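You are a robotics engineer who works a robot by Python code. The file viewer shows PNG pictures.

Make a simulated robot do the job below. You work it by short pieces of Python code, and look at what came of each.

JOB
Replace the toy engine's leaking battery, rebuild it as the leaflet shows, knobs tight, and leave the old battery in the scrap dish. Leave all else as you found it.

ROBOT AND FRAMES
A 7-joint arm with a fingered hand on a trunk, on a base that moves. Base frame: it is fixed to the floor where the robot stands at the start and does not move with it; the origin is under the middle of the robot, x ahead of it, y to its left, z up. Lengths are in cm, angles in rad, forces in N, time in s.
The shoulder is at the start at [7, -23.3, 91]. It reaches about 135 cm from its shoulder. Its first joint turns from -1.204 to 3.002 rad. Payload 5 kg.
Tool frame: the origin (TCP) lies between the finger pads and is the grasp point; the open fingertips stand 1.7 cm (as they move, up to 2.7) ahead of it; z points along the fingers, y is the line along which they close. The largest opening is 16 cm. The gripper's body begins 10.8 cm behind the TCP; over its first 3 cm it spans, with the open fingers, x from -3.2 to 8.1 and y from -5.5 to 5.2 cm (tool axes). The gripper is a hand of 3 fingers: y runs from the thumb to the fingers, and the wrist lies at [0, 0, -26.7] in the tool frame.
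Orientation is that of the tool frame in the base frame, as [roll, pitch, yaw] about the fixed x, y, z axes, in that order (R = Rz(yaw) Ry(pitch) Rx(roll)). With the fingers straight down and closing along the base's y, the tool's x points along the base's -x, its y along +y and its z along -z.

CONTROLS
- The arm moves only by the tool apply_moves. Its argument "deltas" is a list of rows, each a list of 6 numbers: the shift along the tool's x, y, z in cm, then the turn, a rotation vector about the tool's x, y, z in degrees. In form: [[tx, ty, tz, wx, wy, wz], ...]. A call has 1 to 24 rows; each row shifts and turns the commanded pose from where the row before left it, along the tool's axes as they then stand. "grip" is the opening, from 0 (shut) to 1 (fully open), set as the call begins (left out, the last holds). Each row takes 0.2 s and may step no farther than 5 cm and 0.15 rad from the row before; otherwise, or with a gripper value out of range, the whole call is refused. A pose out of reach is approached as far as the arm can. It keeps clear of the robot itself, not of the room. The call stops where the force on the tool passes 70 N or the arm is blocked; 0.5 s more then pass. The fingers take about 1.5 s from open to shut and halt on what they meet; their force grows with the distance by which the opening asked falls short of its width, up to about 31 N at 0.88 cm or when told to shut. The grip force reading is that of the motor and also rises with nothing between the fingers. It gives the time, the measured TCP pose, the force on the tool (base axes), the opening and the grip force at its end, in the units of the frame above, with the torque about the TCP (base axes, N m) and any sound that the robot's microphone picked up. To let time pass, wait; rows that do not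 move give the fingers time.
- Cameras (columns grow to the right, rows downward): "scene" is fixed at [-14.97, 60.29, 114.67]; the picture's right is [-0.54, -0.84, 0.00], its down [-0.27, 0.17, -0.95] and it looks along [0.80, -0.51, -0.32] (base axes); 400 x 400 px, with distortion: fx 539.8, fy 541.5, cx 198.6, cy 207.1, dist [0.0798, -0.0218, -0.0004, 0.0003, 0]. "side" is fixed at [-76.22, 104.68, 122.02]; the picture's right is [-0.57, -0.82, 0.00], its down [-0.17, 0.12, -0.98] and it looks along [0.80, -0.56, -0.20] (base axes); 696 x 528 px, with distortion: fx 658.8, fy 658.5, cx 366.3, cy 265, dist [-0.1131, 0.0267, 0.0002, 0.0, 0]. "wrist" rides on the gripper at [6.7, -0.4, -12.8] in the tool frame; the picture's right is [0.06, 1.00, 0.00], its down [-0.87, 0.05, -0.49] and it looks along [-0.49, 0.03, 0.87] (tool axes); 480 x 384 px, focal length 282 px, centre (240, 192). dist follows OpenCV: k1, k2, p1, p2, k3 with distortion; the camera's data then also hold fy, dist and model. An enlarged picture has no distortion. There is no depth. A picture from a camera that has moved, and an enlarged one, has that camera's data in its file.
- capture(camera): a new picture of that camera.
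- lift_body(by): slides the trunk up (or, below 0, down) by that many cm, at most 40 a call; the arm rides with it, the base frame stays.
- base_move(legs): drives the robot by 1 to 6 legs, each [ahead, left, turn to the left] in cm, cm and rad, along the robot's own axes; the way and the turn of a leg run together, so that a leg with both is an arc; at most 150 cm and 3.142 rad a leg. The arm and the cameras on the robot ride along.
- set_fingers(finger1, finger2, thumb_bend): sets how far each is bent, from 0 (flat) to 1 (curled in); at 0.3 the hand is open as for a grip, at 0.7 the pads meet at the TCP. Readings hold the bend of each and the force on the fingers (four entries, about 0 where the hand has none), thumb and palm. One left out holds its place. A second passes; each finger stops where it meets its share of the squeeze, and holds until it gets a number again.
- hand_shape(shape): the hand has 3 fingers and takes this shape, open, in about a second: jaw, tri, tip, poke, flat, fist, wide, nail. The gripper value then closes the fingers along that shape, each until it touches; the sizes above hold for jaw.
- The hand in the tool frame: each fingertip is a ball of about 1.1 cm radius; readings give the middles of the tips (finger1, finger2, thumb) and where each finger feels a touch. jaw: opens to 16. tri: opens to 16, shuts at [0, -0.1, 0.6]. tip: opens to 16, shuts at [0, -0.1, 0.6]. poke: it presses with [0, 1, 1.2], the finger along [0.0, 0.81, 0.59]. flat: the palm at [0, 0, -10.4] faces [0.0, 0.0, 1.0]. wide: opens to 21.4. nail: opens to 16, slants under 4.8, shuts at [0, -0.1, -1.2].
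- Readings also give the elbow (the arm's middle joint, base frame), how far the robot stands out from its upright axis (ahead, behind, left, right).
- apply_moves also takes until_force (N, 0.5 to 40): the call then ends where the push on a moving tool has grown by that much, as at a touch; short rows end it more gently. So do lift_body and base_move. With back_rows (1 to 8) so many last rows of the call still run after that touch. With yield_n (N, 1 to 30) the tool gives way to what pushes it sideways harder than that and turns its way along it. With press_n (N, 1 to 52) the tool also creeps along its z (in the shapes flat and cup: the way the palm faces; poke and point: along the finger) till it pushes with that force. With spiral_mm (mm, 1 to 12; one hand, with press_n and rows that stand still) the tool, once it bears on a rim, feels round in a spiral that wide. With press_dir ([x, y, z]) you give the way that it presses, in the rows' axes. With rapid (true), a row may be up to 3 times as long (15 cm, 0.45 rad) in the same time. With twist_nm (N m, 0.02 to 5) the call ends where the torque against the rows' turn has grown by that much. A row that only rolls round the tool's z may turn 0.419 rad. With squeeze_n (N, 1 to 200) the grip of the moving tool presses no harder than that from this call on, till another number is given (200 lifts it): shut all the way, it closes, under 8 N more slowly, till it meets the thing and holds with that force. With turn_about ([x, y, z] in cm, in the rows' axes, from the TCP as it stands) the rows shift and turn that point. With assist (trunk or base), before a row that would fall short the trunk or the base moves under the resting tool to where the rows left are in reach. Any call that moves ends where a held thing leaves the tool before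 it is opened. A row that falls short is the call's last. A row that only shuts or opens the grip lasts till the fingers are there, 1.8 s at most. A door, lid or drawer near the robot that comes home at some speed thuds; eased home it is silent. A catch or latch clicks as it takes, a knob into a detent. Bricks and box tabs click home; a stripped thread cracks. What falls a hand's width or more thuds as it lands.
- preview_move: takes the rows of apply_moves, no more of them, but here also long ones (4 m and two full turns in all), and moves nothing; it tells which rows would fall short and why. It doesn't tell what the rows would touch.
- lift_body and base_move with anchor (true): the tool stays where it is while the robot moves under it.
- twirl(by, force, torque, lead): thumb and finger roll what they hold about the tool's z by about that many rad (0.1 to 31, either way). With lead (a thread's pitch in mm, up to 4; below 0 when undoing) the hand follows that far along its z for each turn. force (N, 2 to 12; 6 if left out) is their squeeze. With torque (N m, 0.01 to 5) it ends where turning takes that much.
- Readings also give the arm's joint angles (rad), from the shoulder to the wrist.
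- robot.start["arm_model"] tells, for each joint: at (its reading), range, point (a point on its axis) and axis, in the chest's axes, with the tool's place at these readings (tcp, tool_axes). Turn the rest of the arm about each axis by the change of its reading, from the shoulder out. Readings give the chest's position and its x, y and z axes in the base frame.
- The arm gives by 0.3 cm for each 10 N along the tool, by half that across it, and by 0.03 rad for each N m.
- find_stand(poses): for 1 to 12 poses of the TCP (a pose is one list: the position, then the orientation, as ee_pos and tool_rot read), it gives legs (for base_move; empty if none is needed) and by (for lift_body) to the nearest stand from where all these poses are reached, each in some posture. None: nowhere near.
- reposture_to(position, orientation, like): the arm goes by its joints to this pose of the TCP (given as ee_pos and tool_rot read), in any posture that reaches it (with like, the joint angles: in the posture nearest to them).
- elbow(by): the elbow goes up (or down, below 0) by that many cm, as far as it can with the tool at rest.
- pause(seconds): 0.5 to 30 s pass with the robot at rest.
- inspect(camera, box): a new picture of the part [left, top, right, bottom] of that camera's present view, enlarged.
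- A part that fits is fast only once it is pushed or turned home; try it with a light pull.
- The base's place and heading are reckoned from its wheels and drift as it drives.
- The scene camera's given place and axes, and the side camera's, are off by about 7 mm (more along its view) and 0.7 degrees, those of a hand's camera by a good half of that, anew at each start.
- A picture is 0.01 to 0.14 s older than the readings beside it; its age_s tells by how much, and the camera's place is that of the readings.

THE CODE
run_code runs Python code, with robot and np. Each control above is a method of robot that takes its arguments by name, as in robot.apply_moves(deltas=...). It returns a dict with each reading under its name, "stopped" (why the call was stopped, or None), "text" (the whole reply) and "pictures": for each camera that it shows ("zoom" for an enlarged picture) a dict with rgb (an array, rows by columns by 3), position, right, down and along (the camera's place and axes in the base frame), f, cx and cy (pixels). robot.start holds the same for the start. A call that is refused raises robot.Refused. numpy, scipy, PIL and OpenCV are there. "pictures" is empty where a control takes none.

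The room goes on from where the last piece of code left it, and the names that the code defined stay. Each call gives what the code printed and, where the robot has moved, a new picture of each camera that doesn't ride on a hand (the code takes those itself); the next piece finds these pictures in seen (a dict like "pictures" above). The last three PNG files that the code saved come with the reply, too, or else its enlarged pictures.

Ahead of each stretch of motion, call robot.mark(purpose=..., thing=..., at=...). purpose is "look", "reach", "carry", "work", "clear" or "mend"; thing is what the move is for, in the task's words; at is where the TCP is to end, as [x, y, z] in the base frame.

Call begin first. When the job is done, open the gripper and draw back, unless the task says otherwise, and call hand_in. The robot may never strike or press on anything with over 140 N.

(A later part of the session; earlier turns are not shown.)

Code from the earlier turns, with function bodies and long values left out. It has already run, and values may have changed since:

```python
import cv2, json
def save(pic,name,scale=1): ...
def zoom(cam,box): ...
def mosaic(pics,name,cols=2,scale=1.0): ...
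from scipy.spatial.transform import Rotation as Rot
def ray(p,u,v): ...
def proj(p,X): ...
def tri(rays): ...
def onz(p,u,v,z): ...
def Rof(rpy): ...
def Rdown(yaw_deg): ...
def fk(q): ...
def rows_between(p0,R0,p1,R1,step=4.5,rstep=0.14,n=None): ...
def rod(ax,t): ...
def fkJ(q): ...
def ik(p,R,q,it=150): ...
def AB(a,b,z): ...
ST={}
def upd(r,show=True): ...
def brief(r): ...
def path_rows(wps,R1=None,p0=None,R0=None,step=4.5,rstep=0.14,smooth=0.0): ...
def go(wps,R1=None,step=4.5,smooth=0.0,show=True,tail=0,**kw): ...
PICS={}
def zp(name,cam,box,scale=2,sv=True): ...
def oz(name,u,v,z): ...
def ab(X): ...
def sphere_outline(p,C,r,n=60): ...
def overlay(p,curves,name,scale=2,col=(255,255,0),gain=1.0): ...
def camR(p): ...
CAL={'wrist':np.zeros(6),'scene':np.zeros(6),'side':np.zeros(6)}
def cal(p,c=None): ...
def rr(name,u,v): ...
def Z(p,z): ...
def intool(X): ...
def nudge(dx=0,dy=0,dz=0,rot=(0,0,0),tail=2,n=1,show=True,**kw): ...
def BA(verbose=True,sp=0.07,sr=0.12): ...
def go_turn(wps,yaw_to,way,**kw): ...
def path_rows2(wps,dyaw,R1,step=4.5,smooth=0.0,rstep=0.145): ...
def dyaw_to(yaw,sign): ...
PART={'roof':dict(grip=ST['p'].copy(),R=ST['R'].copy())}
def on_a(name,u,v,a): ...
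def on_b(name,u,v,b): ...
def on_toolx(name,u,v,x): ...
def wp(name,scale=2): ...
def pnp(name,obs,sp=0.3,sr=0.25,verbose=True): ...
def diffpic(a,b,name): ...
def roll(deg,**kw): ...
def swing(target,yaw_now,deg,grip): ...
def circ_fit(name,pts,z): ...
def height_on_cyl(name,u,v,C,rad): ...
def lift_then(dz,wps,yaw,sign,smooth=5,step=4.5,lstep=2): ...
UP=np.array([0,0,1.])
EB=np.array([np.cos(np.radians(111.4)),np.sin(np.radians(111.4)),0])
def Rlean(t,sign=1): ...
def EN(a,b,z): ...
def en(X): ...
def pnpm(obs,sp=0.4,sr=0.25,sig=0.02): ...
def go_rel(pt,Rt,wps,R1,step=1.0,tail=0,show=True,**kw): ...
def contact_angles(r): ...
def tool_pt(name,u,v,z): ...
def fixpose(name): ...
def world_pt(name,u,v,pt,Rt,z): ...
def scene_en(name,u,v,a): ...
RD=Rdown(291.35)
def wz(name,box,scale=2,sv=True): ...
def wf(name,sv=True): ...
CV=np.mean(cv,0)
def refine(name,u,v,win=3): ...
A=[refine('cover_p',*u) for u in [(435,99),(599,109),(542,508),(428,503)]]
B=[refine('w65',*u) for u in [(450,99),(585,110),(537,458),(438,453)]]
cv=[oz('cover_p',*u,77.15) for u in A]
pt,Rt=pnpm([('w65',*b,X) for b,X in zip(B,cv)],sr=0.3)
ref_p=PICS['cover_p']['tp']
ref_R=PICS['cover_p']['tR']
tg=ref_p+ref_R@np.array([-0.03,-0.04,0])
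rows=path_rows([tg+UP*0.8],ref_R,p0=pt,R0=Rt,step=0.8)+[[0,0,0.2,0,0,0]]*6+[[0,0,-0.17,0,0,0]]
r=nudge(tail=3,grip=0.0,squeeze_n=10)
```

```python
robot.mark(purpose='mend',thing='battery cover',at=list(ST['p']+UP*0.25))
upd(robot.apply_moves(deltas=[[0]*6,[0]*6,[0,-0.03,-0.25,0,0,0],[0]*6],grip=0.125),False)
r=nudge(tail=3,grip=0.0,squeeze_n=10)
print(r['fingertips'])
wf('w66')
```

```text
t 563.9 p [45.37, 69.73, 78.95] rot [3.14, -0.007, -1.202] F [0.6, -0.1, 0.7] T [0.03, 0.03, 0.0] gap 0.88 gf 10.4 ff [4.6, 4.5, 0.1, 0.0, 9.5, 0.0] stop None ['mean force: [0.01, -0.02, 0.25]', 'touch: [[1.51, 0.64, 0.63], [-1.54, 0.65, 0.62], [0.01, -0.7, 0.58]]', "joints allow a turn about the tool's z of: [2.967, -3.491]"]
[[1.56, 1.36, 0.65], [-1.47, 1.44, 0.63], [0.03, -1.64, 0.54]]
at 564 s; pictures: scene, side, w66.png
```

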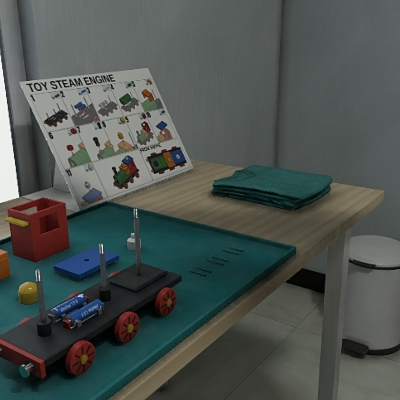

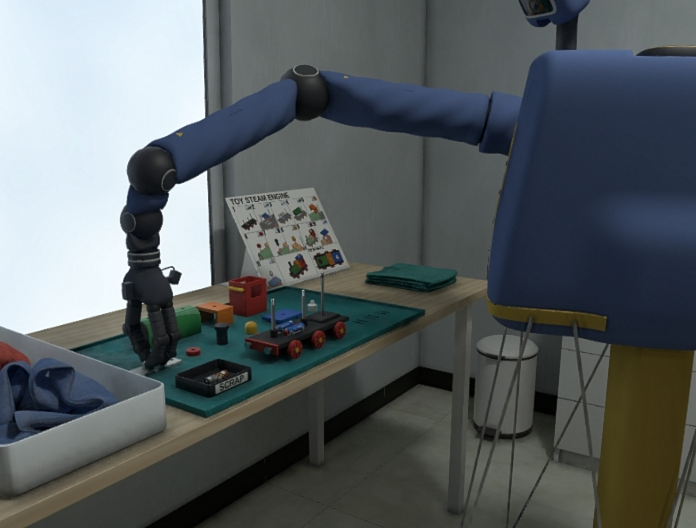

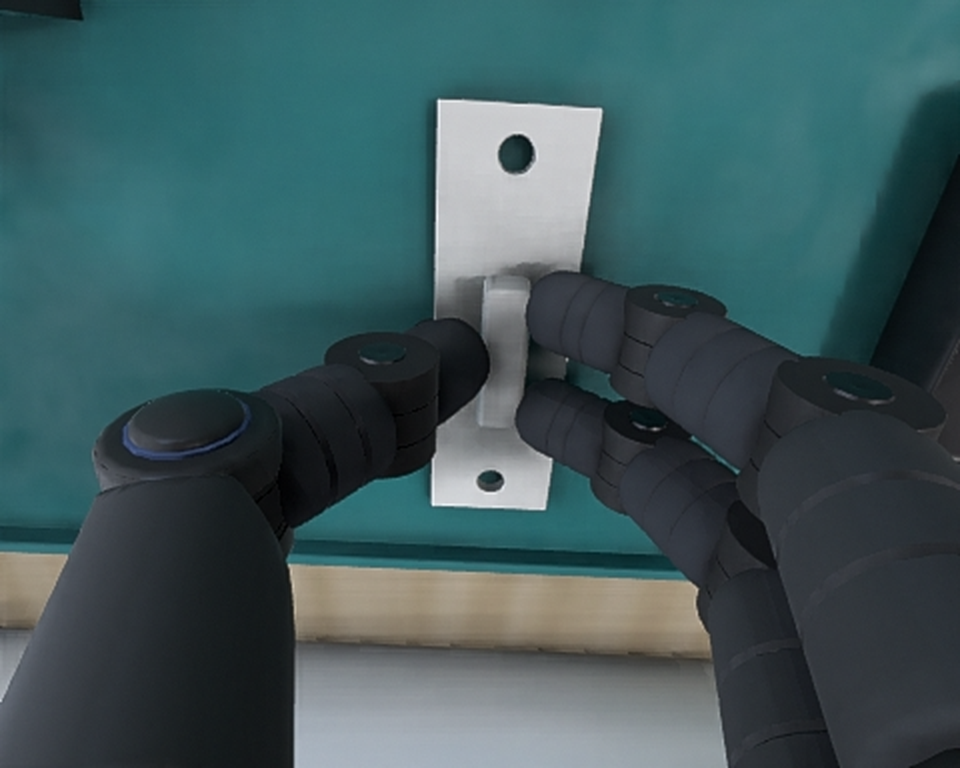

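```python
print(CAL)
save(PICS['sL'],'a.png',2);save(PICS['cover_up'],'b.png',2);save(PICS['w66'],'c.png',2)
```

```text
{'wrist': array([-0.67, -0.07,  0.25,  0.44,  0.08, -0.19]), 'scene': array([-0.07,  0.23, -1.63, -0.17,  0.49,  0.61]), 'side': array([-0.74, -0.06,  0.54,  0.25,  0.39, -0.55])}
at 564 s; pictures: a.png, b.png, c.png
```

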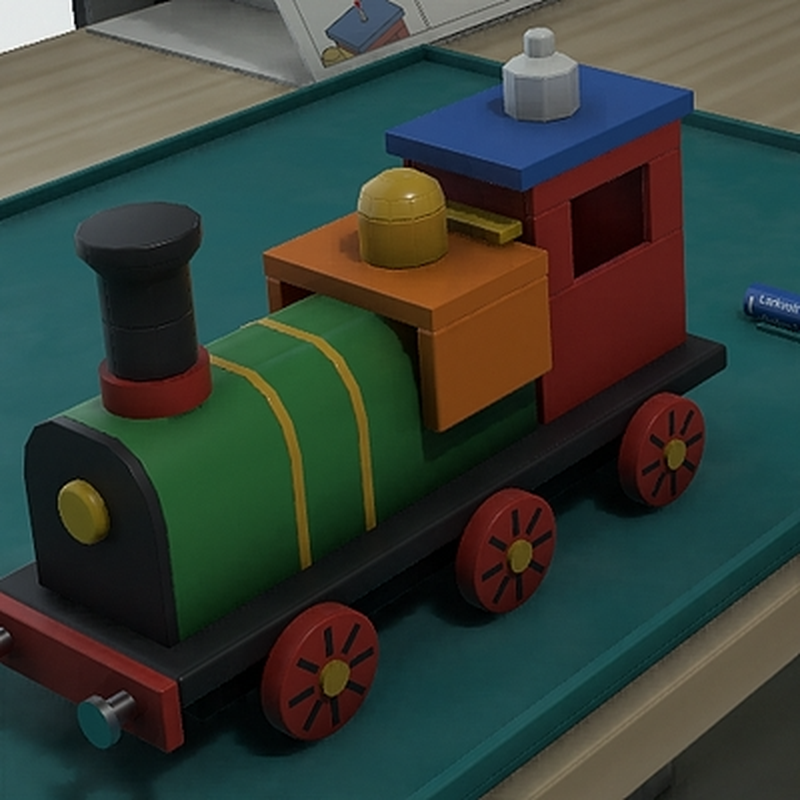

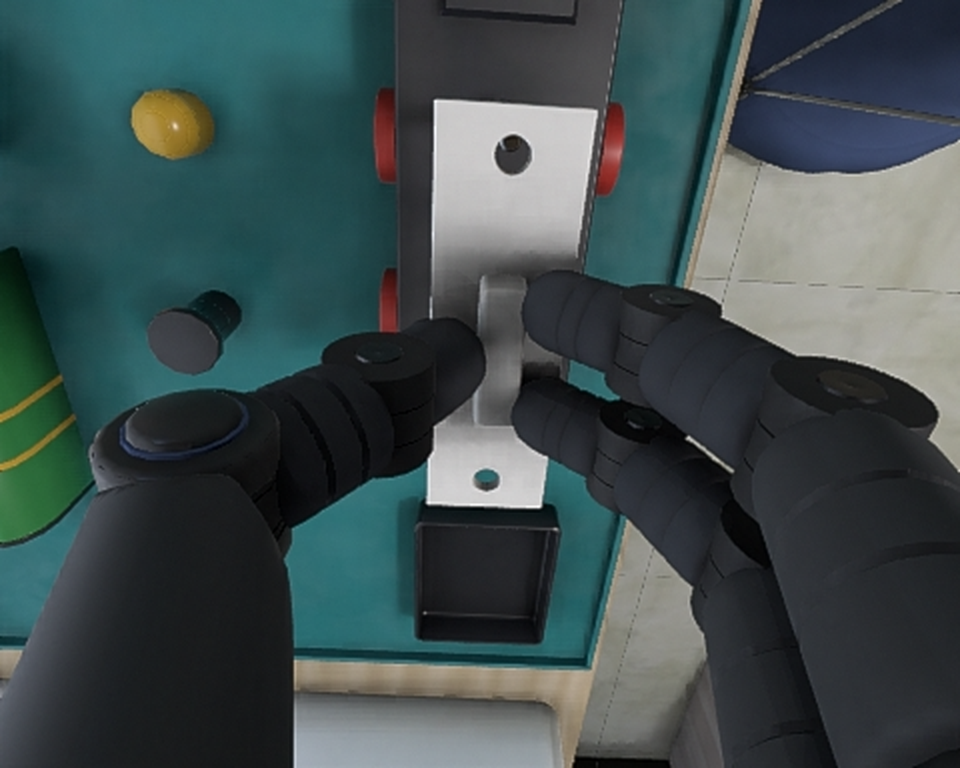

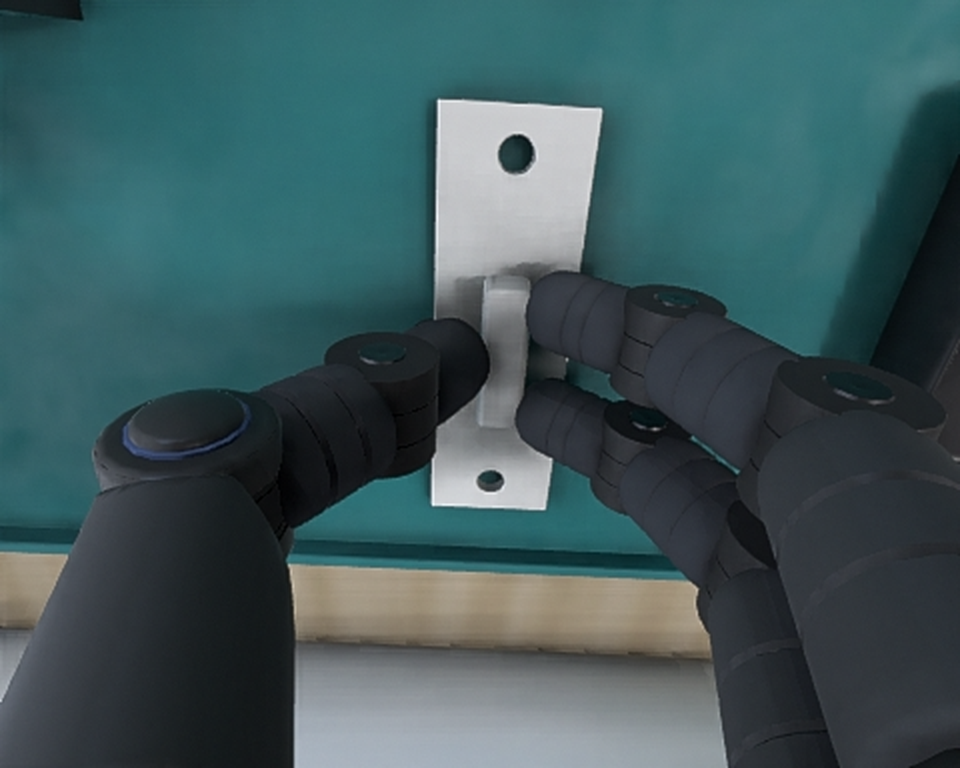

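```python
hr=tool_pt('w66',516,153,1.85);hf=tool_pt('w66',490,480,1.85);print(hr,hf,np.linalg.norm(hr-hf))
hr0=tool_pt('cover_up',513,153.5,1.85);hf0=tool_pt('cover_up',486.5,479,1.85);print(hr0,hf0)
print(en(PICS['cover_up']['tp']),en(PICS['cover_g']['tp']),en(PART['cover']['grip']))
mid=(hr+hf)/2;ang=np.degrees(np.arctan2((hr-hf)[1],(hr-hf)[0]));print(mid,ang)
print(np.degrees(np.arctan2(-EB[1],-EB[0]))%360)
```

```text
[ 4.89 -0.09  1.85] [-4.93  0.    1.85] 9.824346567839545
[ 4.88 -0.16  1.85] [-4.9  -0.11  1.85]
[-0.07  0.19 92.56] [-0.17  0.07 84.53] [-0.11  0.1  84.61]
[-0.02 -0.05  1.85] -0.5696921048267287
291.4
at 564 s; pictures: none, as the robot has not moved
```

```python
tgt=EN(-0.04,0.08,91.8)
robot.mark(purpose='carry',thing='battery cover',at=list(map(float,EN(-0.04,0.08,84.6))))
p0=ST['p'].copy()
rows=path_rows([p0+[0,0,1.5]],step=0.8)
ST['p']=p0+[0,0,1.5]
rows+=path_rows([p0+[0,0,8],EN(3,15,93.5),EN(-0.04,0.08,93.5),tgt],Rdown(291.0),step=3.0,smooth=5)
ST['p']=p0
r=upd(robot.apply_moves(deltas=rows+[[0]*6]*2))
print(en(ST['p']))
wf('w67');wz('z67',[190,40,320,144]);zp('s67','scene',[0,190,150,340])
```

```text
t 567.5 p [41.06, 41.44, 91.36] rot [-3.136, 0.006, -1.211] F [0.4, -0.2, -0.6] T [0.01, 0.03, -0.01] gap 0.88 gf 9.3 ff [4.5, 4.5, 0.0, 0.0, 9.5, 0.0] stop None ['mean force: [0.08, -0.05, -0.47]', 'touch: [[1.5, 0.59, 0.58], [-1.46, 0.67, 0.57], [0.05, -0.78, 0.51]]', "joints allow a turn about the tool's z of: [2.443, -3.665]"]
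[-0.37 -0.09 91.36]
at 568 s; pictures: scene, side, w67.png, z67.png, s67.png
```

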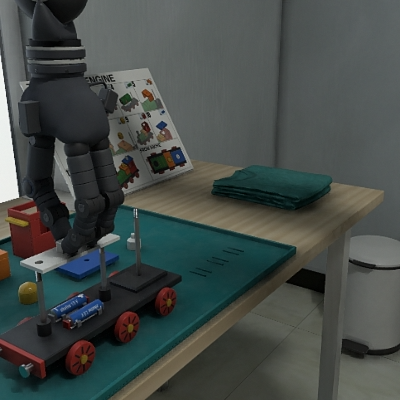

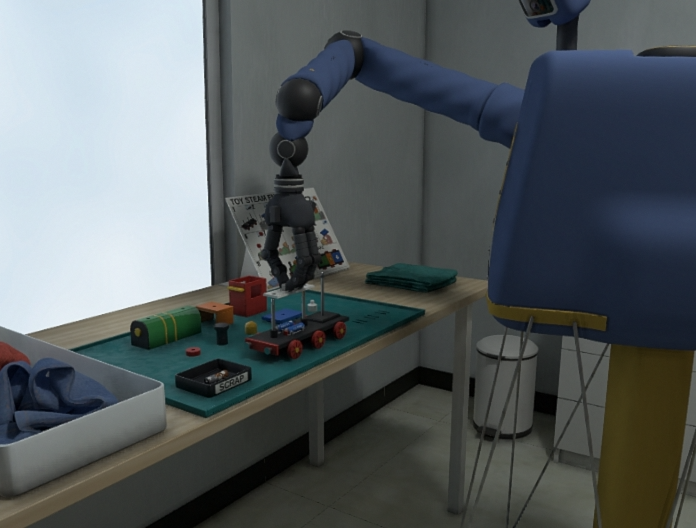

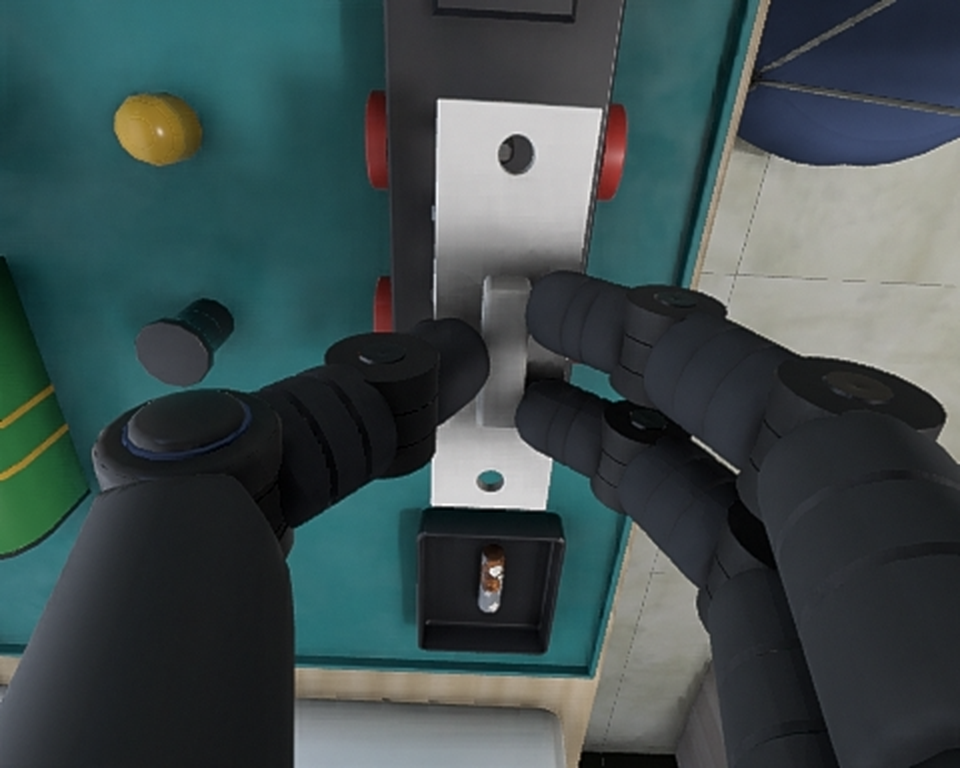

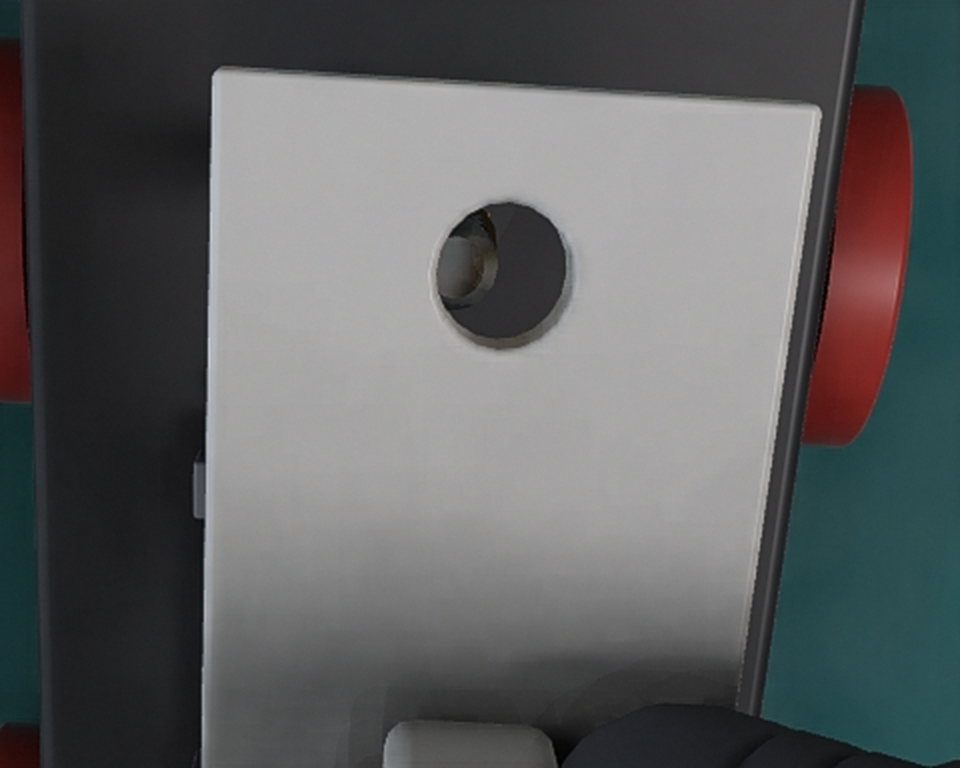

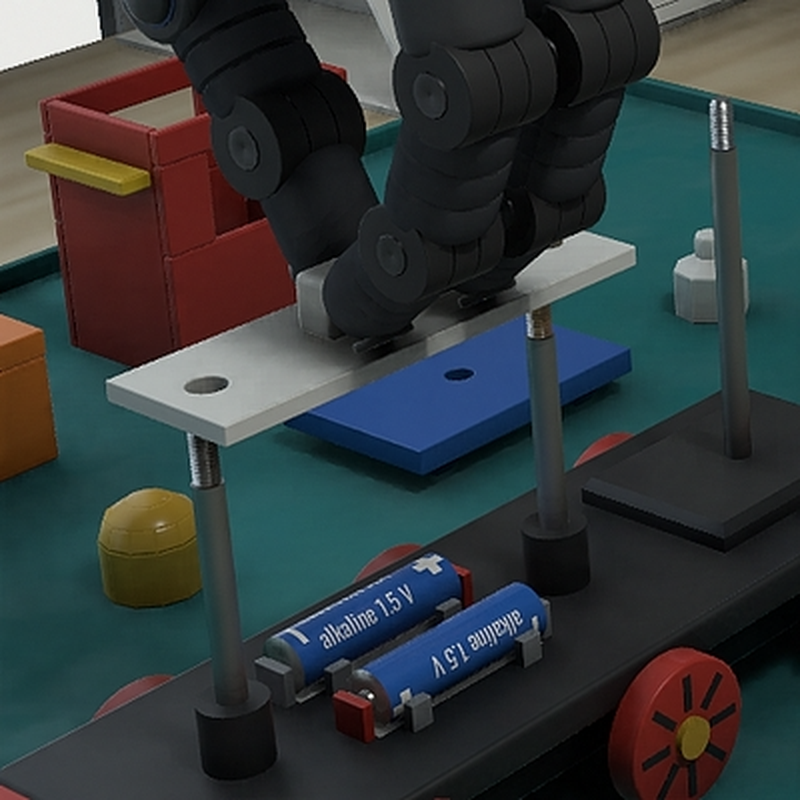

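```python
ph=tool_pt('z67',503.5,274.5,1.85);pp=tool_pt('z67',460,266,2.76);print(ph,pp,pp-ph)
zp('s67b','scene',[15,240,75,300]);zp('s67c','scene',[75,220,135,280]);zp('d67','side',[262,280,322,325])
print(en(PICS['z67']['tp']),np.degrees(np.arctan2(PICS['z67']['tR'][1,0],PICS['z67']['tR'][0,0]))%360)
```

```text
[ 4.86 -0.07  1.85] [ 4.79 -0.31  2.76] [-0.07 -0.24  0.91]
[-0.23 -0.16 91.47] 290.5687788474294
at 568 s; pictures: s67b.png, s67c.png, d67.png
```

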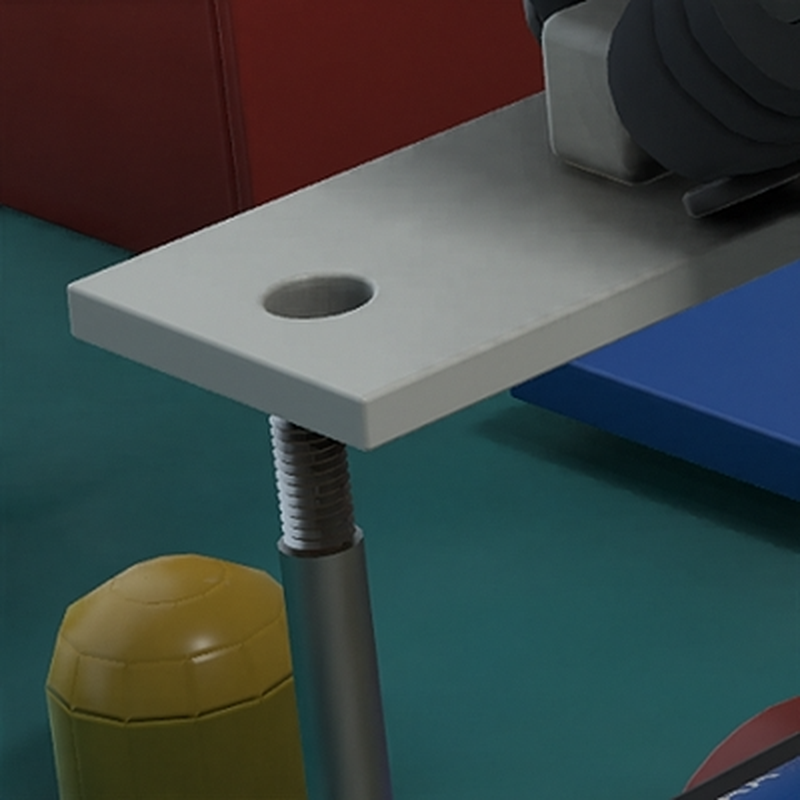

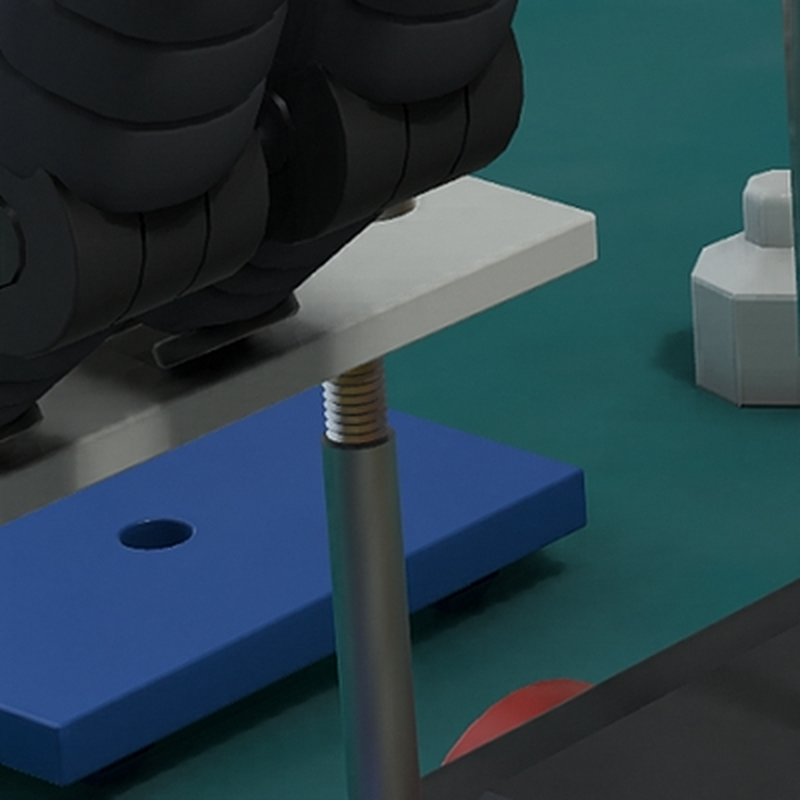

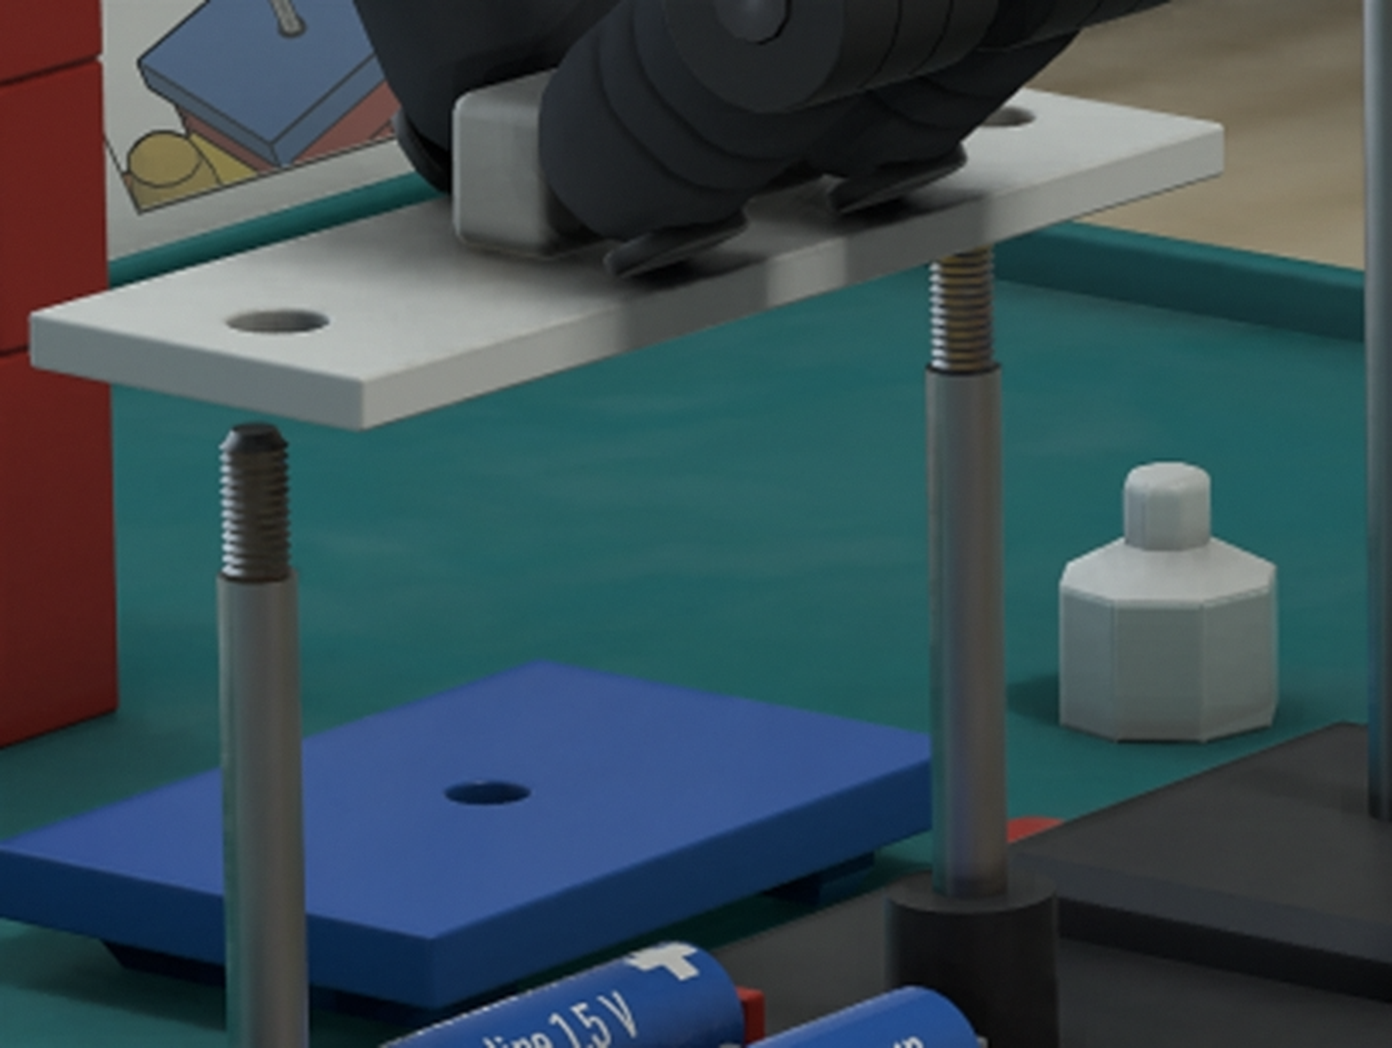

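```python
rows=[[-0.1,-0.27,0.05,0,0,0],[0,0,0.05,0,0,0]]+[[0,0,0.3,0,0,0]]*3+[[0]*6]*2
r=upd(robot.apply_moves(deltas=rows,until_force=2.0));print(en(ST['p']))
wz('z68',[190,40,320,144]);zp('d68','side',[262,280,322,325]);wz('z68b',[200,200,290,272])
```

```text
t 569.2 p [41.5, 41.66, 90.85] rot [-3.137, 0.006, -1.211] F [-0.6, 0.2, 0.9] T [0.02, 0.0, 0.01] gap 0.9 gf 9.5 ff [4.8, 5.0, 0.0, 0.0, 10.1, 0.0] stop stopped in row 6: the force on the tool changed by as much as was asked; the commanded pose now lies on the row's line, as far along as the tool got ['touch: [[1.53, 0.57, 0.64], [-1.53, 0.64, 0.61], [-0.04, -0.67, 0.51]]', "joints allow a turn about the tool's z of: [2.443, -3.665]", "stopped in row 6: the force on the tool changed by as much as was asked; the commanded pose now lies on the row's line, as far along as the tool got"]
[ 0.12 -0.04 90.85]
at 569 s; pictures: scene, side, z68.png, d68.png, z68b.png
```

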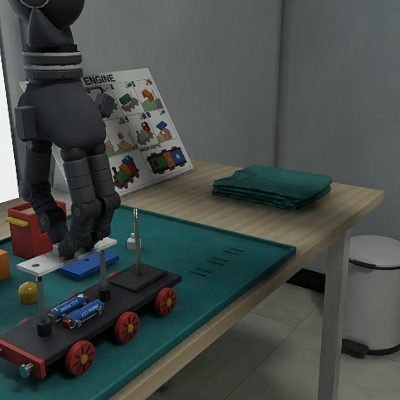

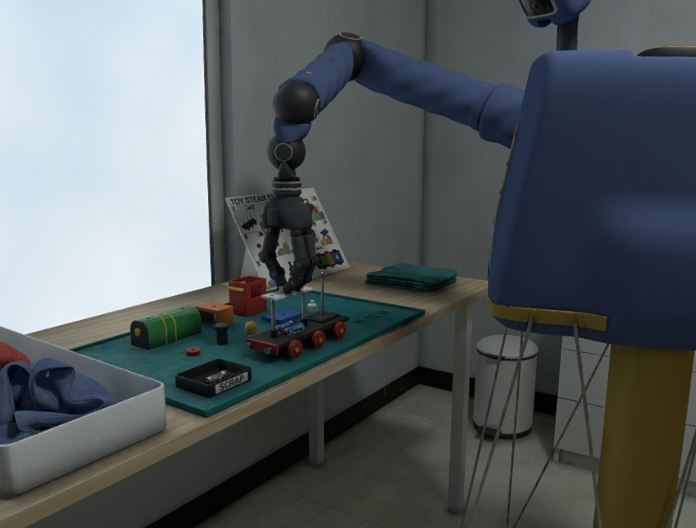

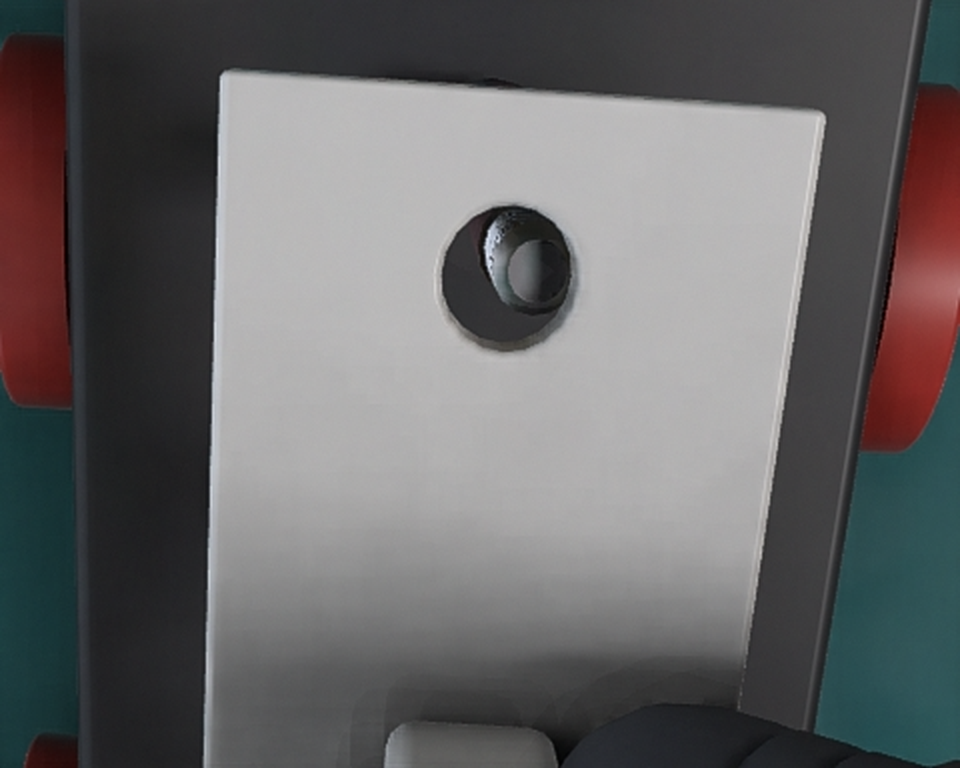

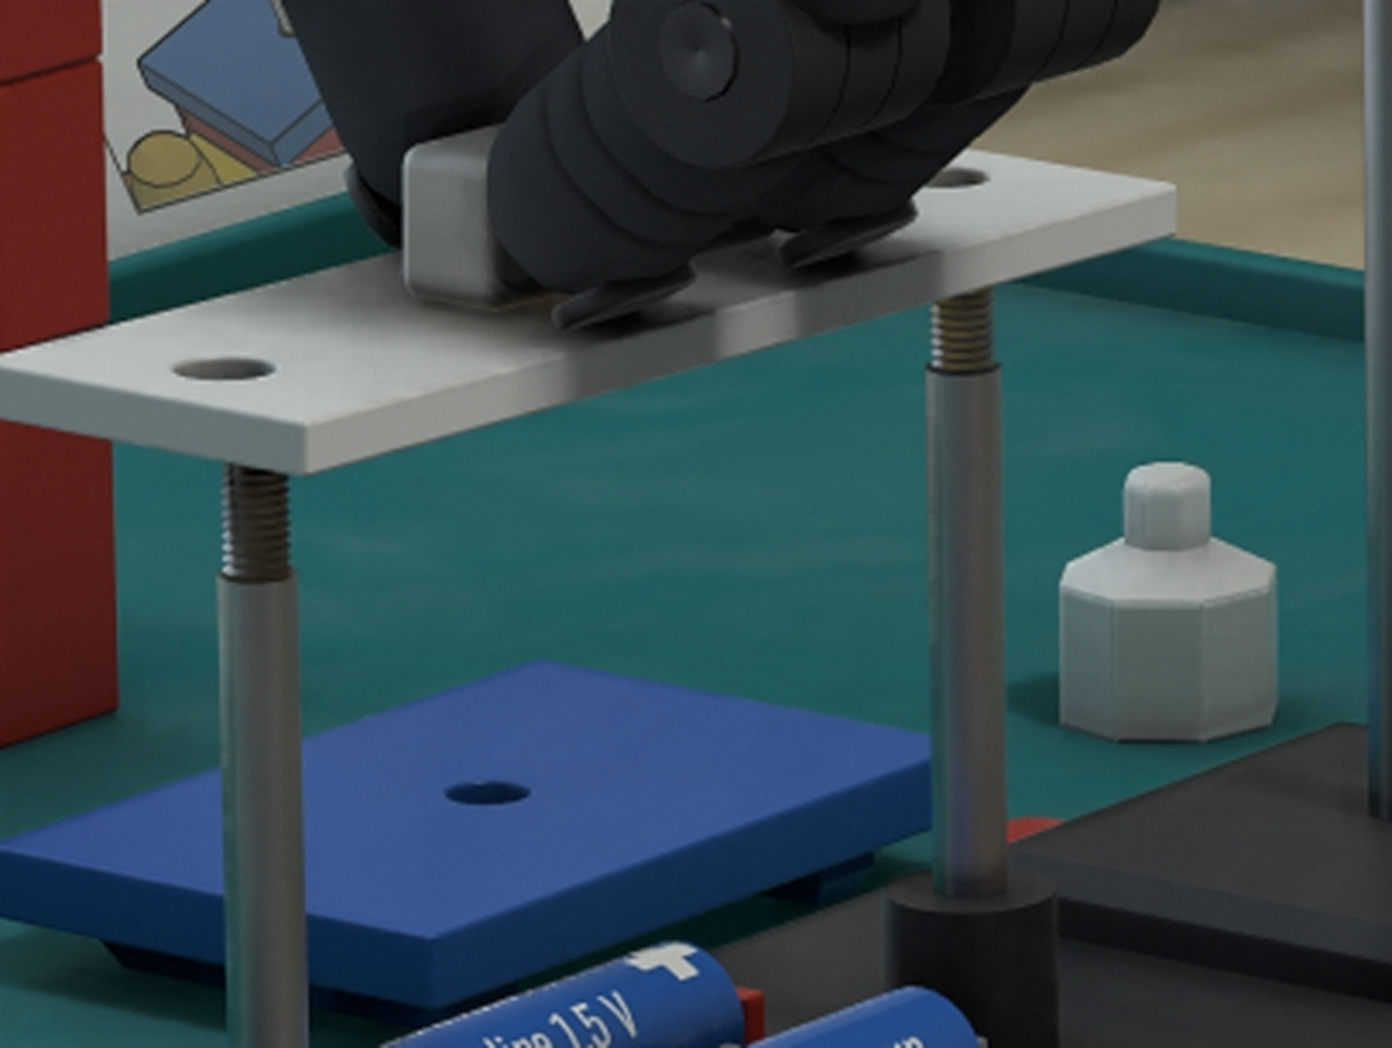

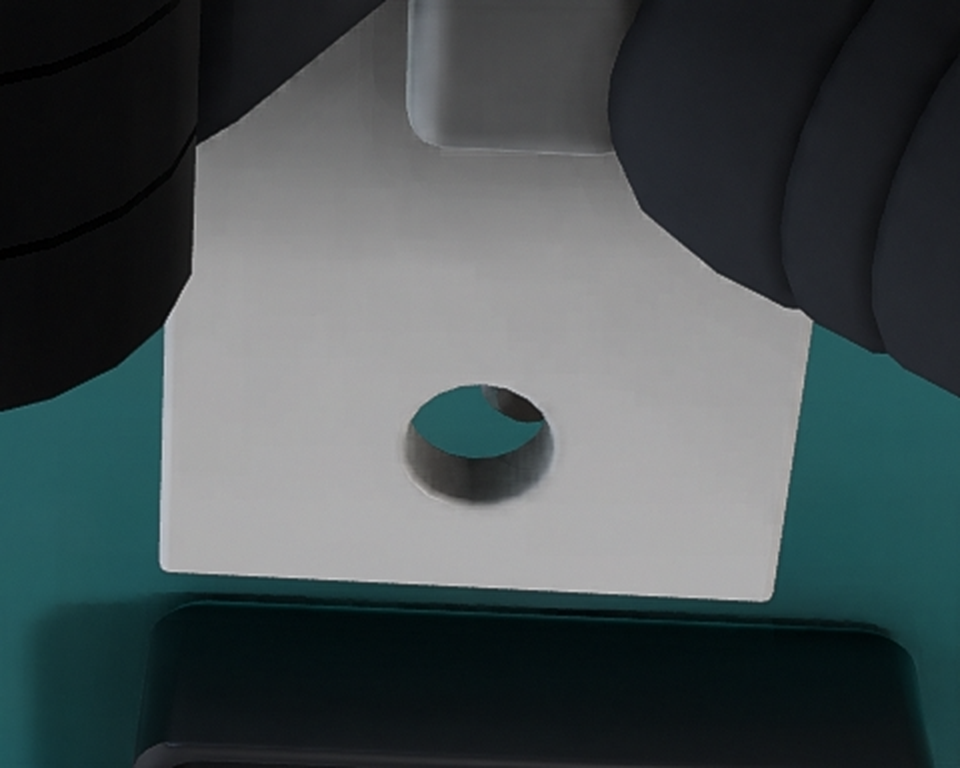

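```python
rows=[[0.0,0.21,0.0,0,0,-0.35],[0,0,0.05,0,0,0]]+[[0,0,0.25,0,0,0]]*3+[[0]*6]*2
r=upd(robot.apply_moves(deltas=rows,until_force=3.0));print(en(ST['p']))
wz('z69',[190,40,320,144]);zp('d69','side',[262,280,322,325]);wz('z69b',[200,200,290,272])
```

```text
t 570.7 p [41.32, 41.86, 90.09] rot [-3.139, 0.008, -1.204] F [-0.3, 0.6, -0.2] T [-0.01, -0.05, 0.02] gap 0.9 gf 10.0 ff [4.4, 4.9, 0.0, 0.0, 9.8, 0.0] stop None ['mean force: [0.32, 0.07, -0.21]', 'touch: [[1.49, 0.61, 0.6], [-1.47, 0.59, 0.63], [0.05, -0.72, 0.57]]', "joints allow a turn about the tool's z of: [2.443, -3.665]"]
[ 0.03  0.21 90.09]
at 571 s; pictures: scene, side, z69.png, d69.png, z69b.png
```

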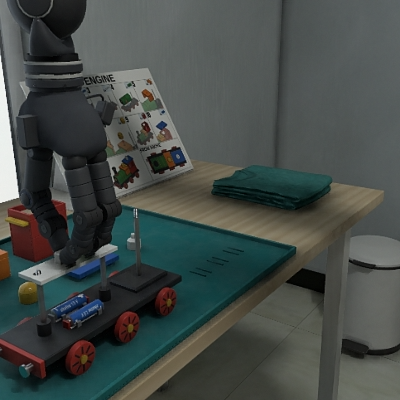

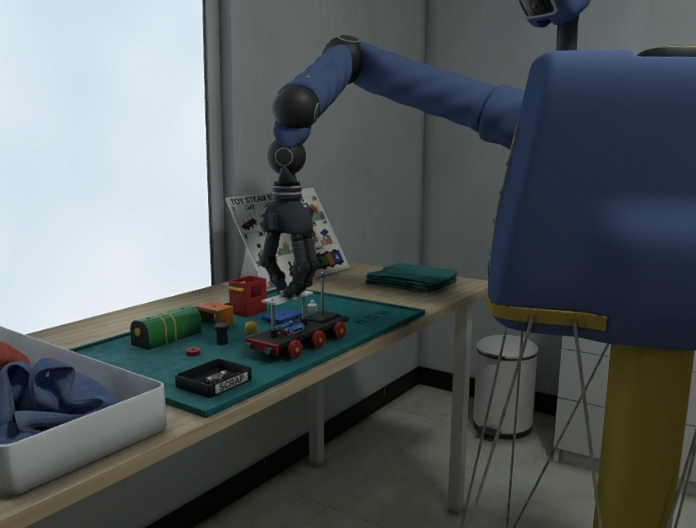

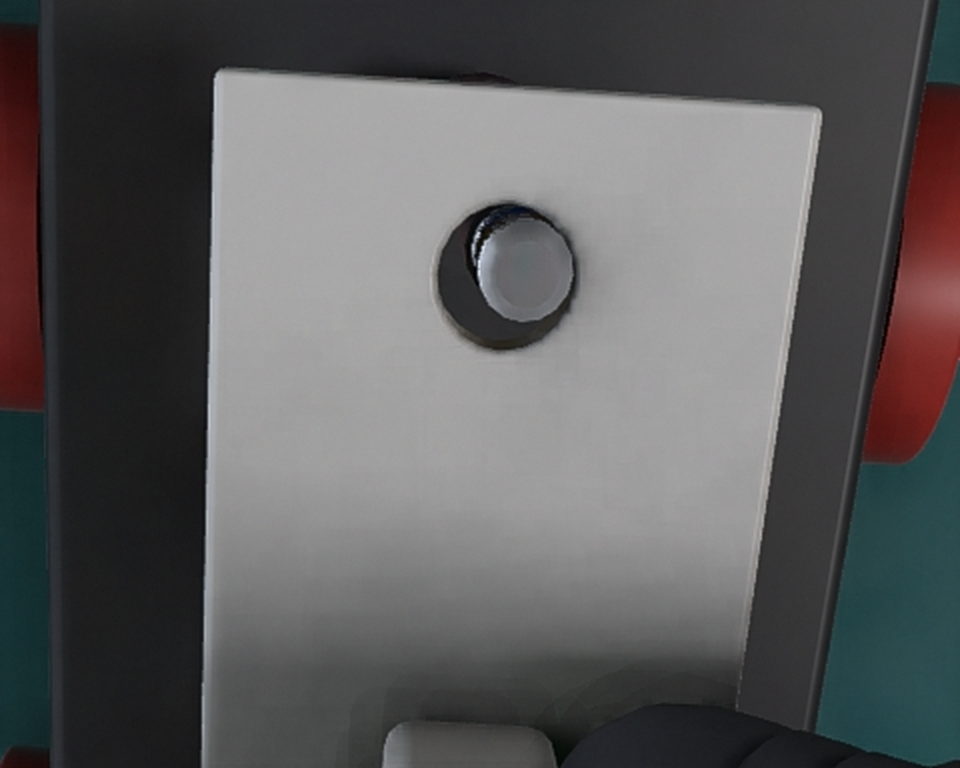

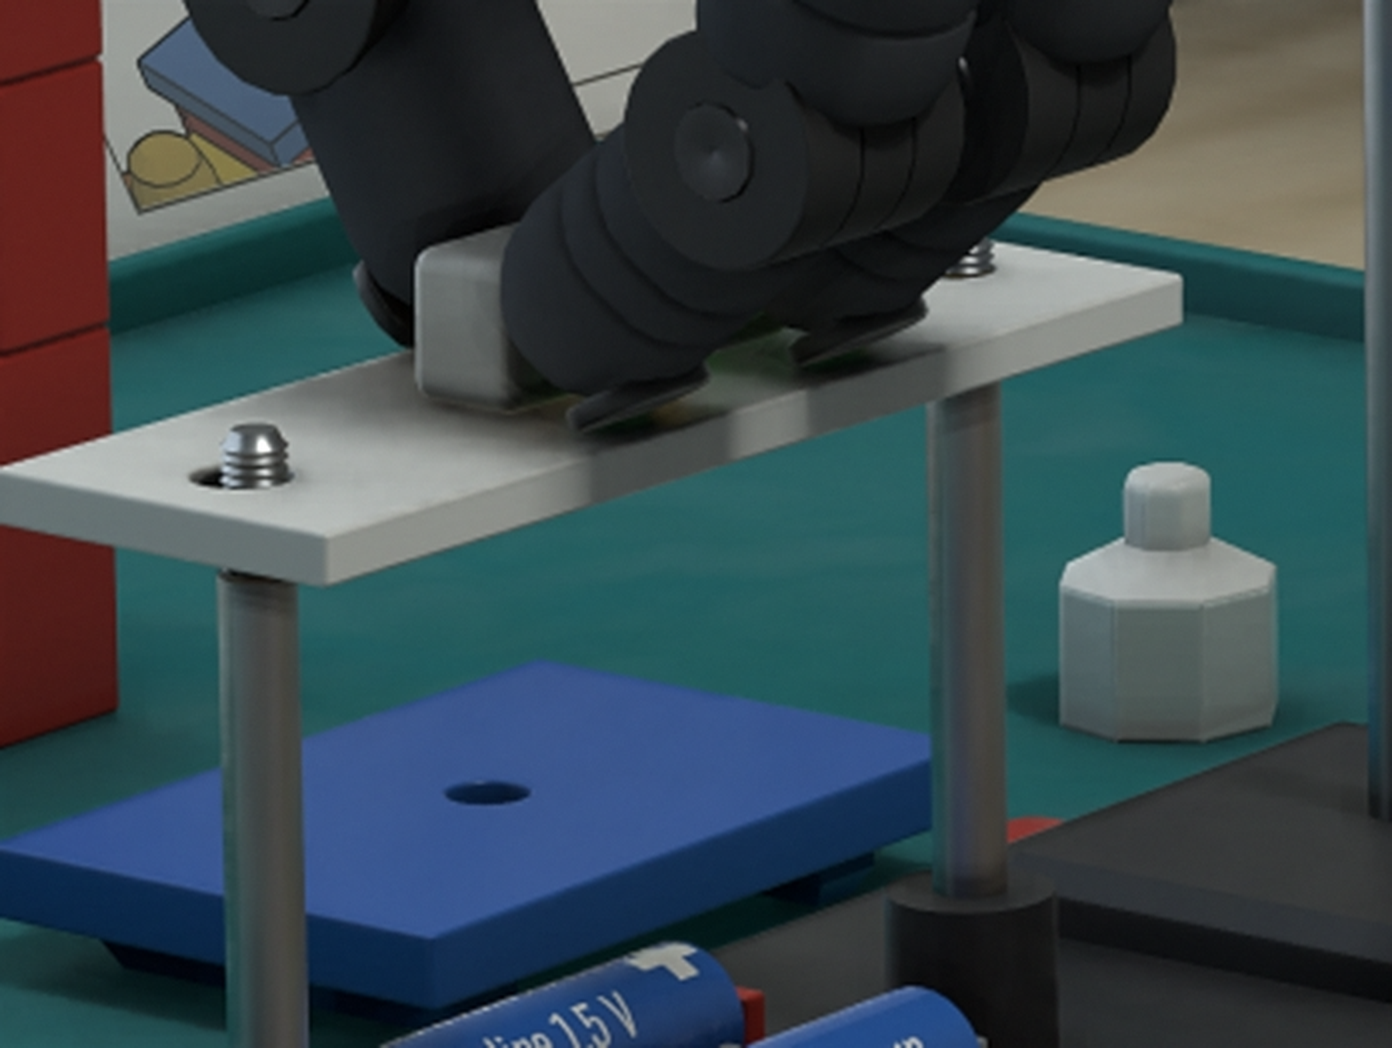

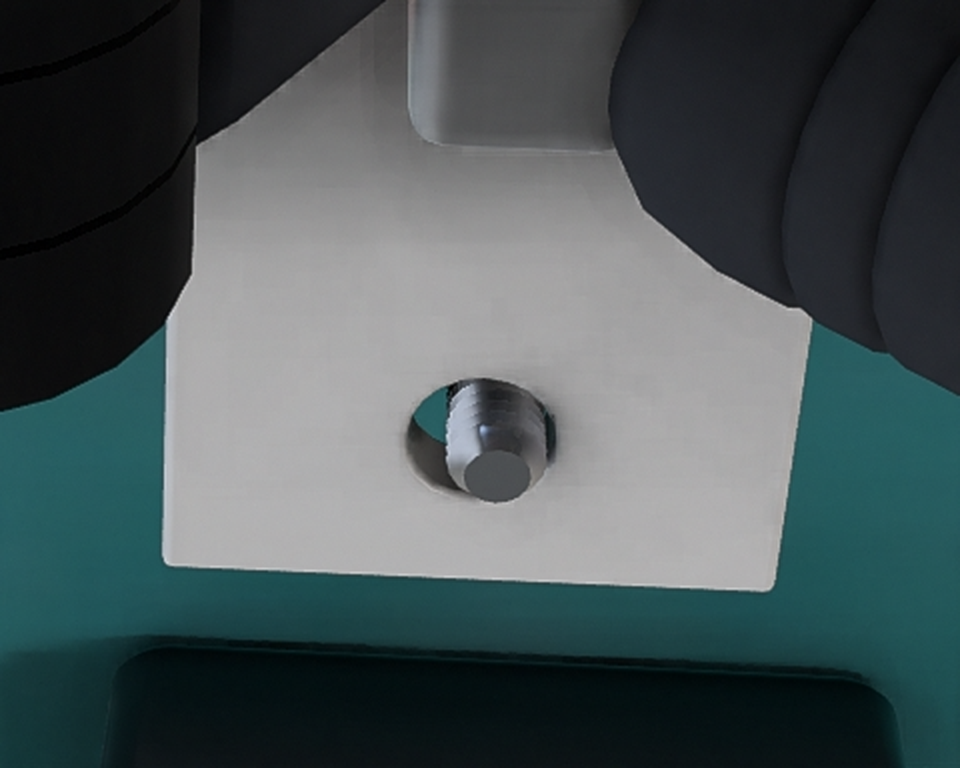

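```python
rows=[[0.04,0.12,0.0,0,0,0],[0,0,0.2,0,0,0],[0,0,0.3,0,0,0],[0,0,0.3,0,0,0]]+[[0,0,0.5,0,0,0]]*8+[[0,0,0.3,0,0,0]]*4
r=upd(robot.apply_moves(deltas=rows,until_force=3.0));print(en(ST['p']))
wf('w70');zp('s70','scene',[0,240,150,390])
```

```text
t 574.6 p [41.24, 41.7, 84.56] rot [-3.139, 0.008, -1.204] F [-0.2, 0.8, 0.9] T [0.01, 0.01, -0.02] gap 0.94 gf 9.9 ff [5.0, 4.6, 0.0, 0.1, 10.5, 0.0] stop stopped in row 16: the force on the tool changed by as much as was asked; the commanded pose now lies on the row's line, as far along as the tool got ['touch: [[1.56, 0.52, 0.59], [-1.45, 0.61, 0.64], [0.07, -0.72, 0.54]]', "joints allow a turn about the tool's z of: [2.443, -3.665]", "stopped in row 16: the force on the tool changed by as much as was asked; the commanded pose now lies on the row's line, as far along as the tool got"]
[-0.11  0.09 84.56]
at 575 s; pictures: scene, side, w70.png, s70.png
```

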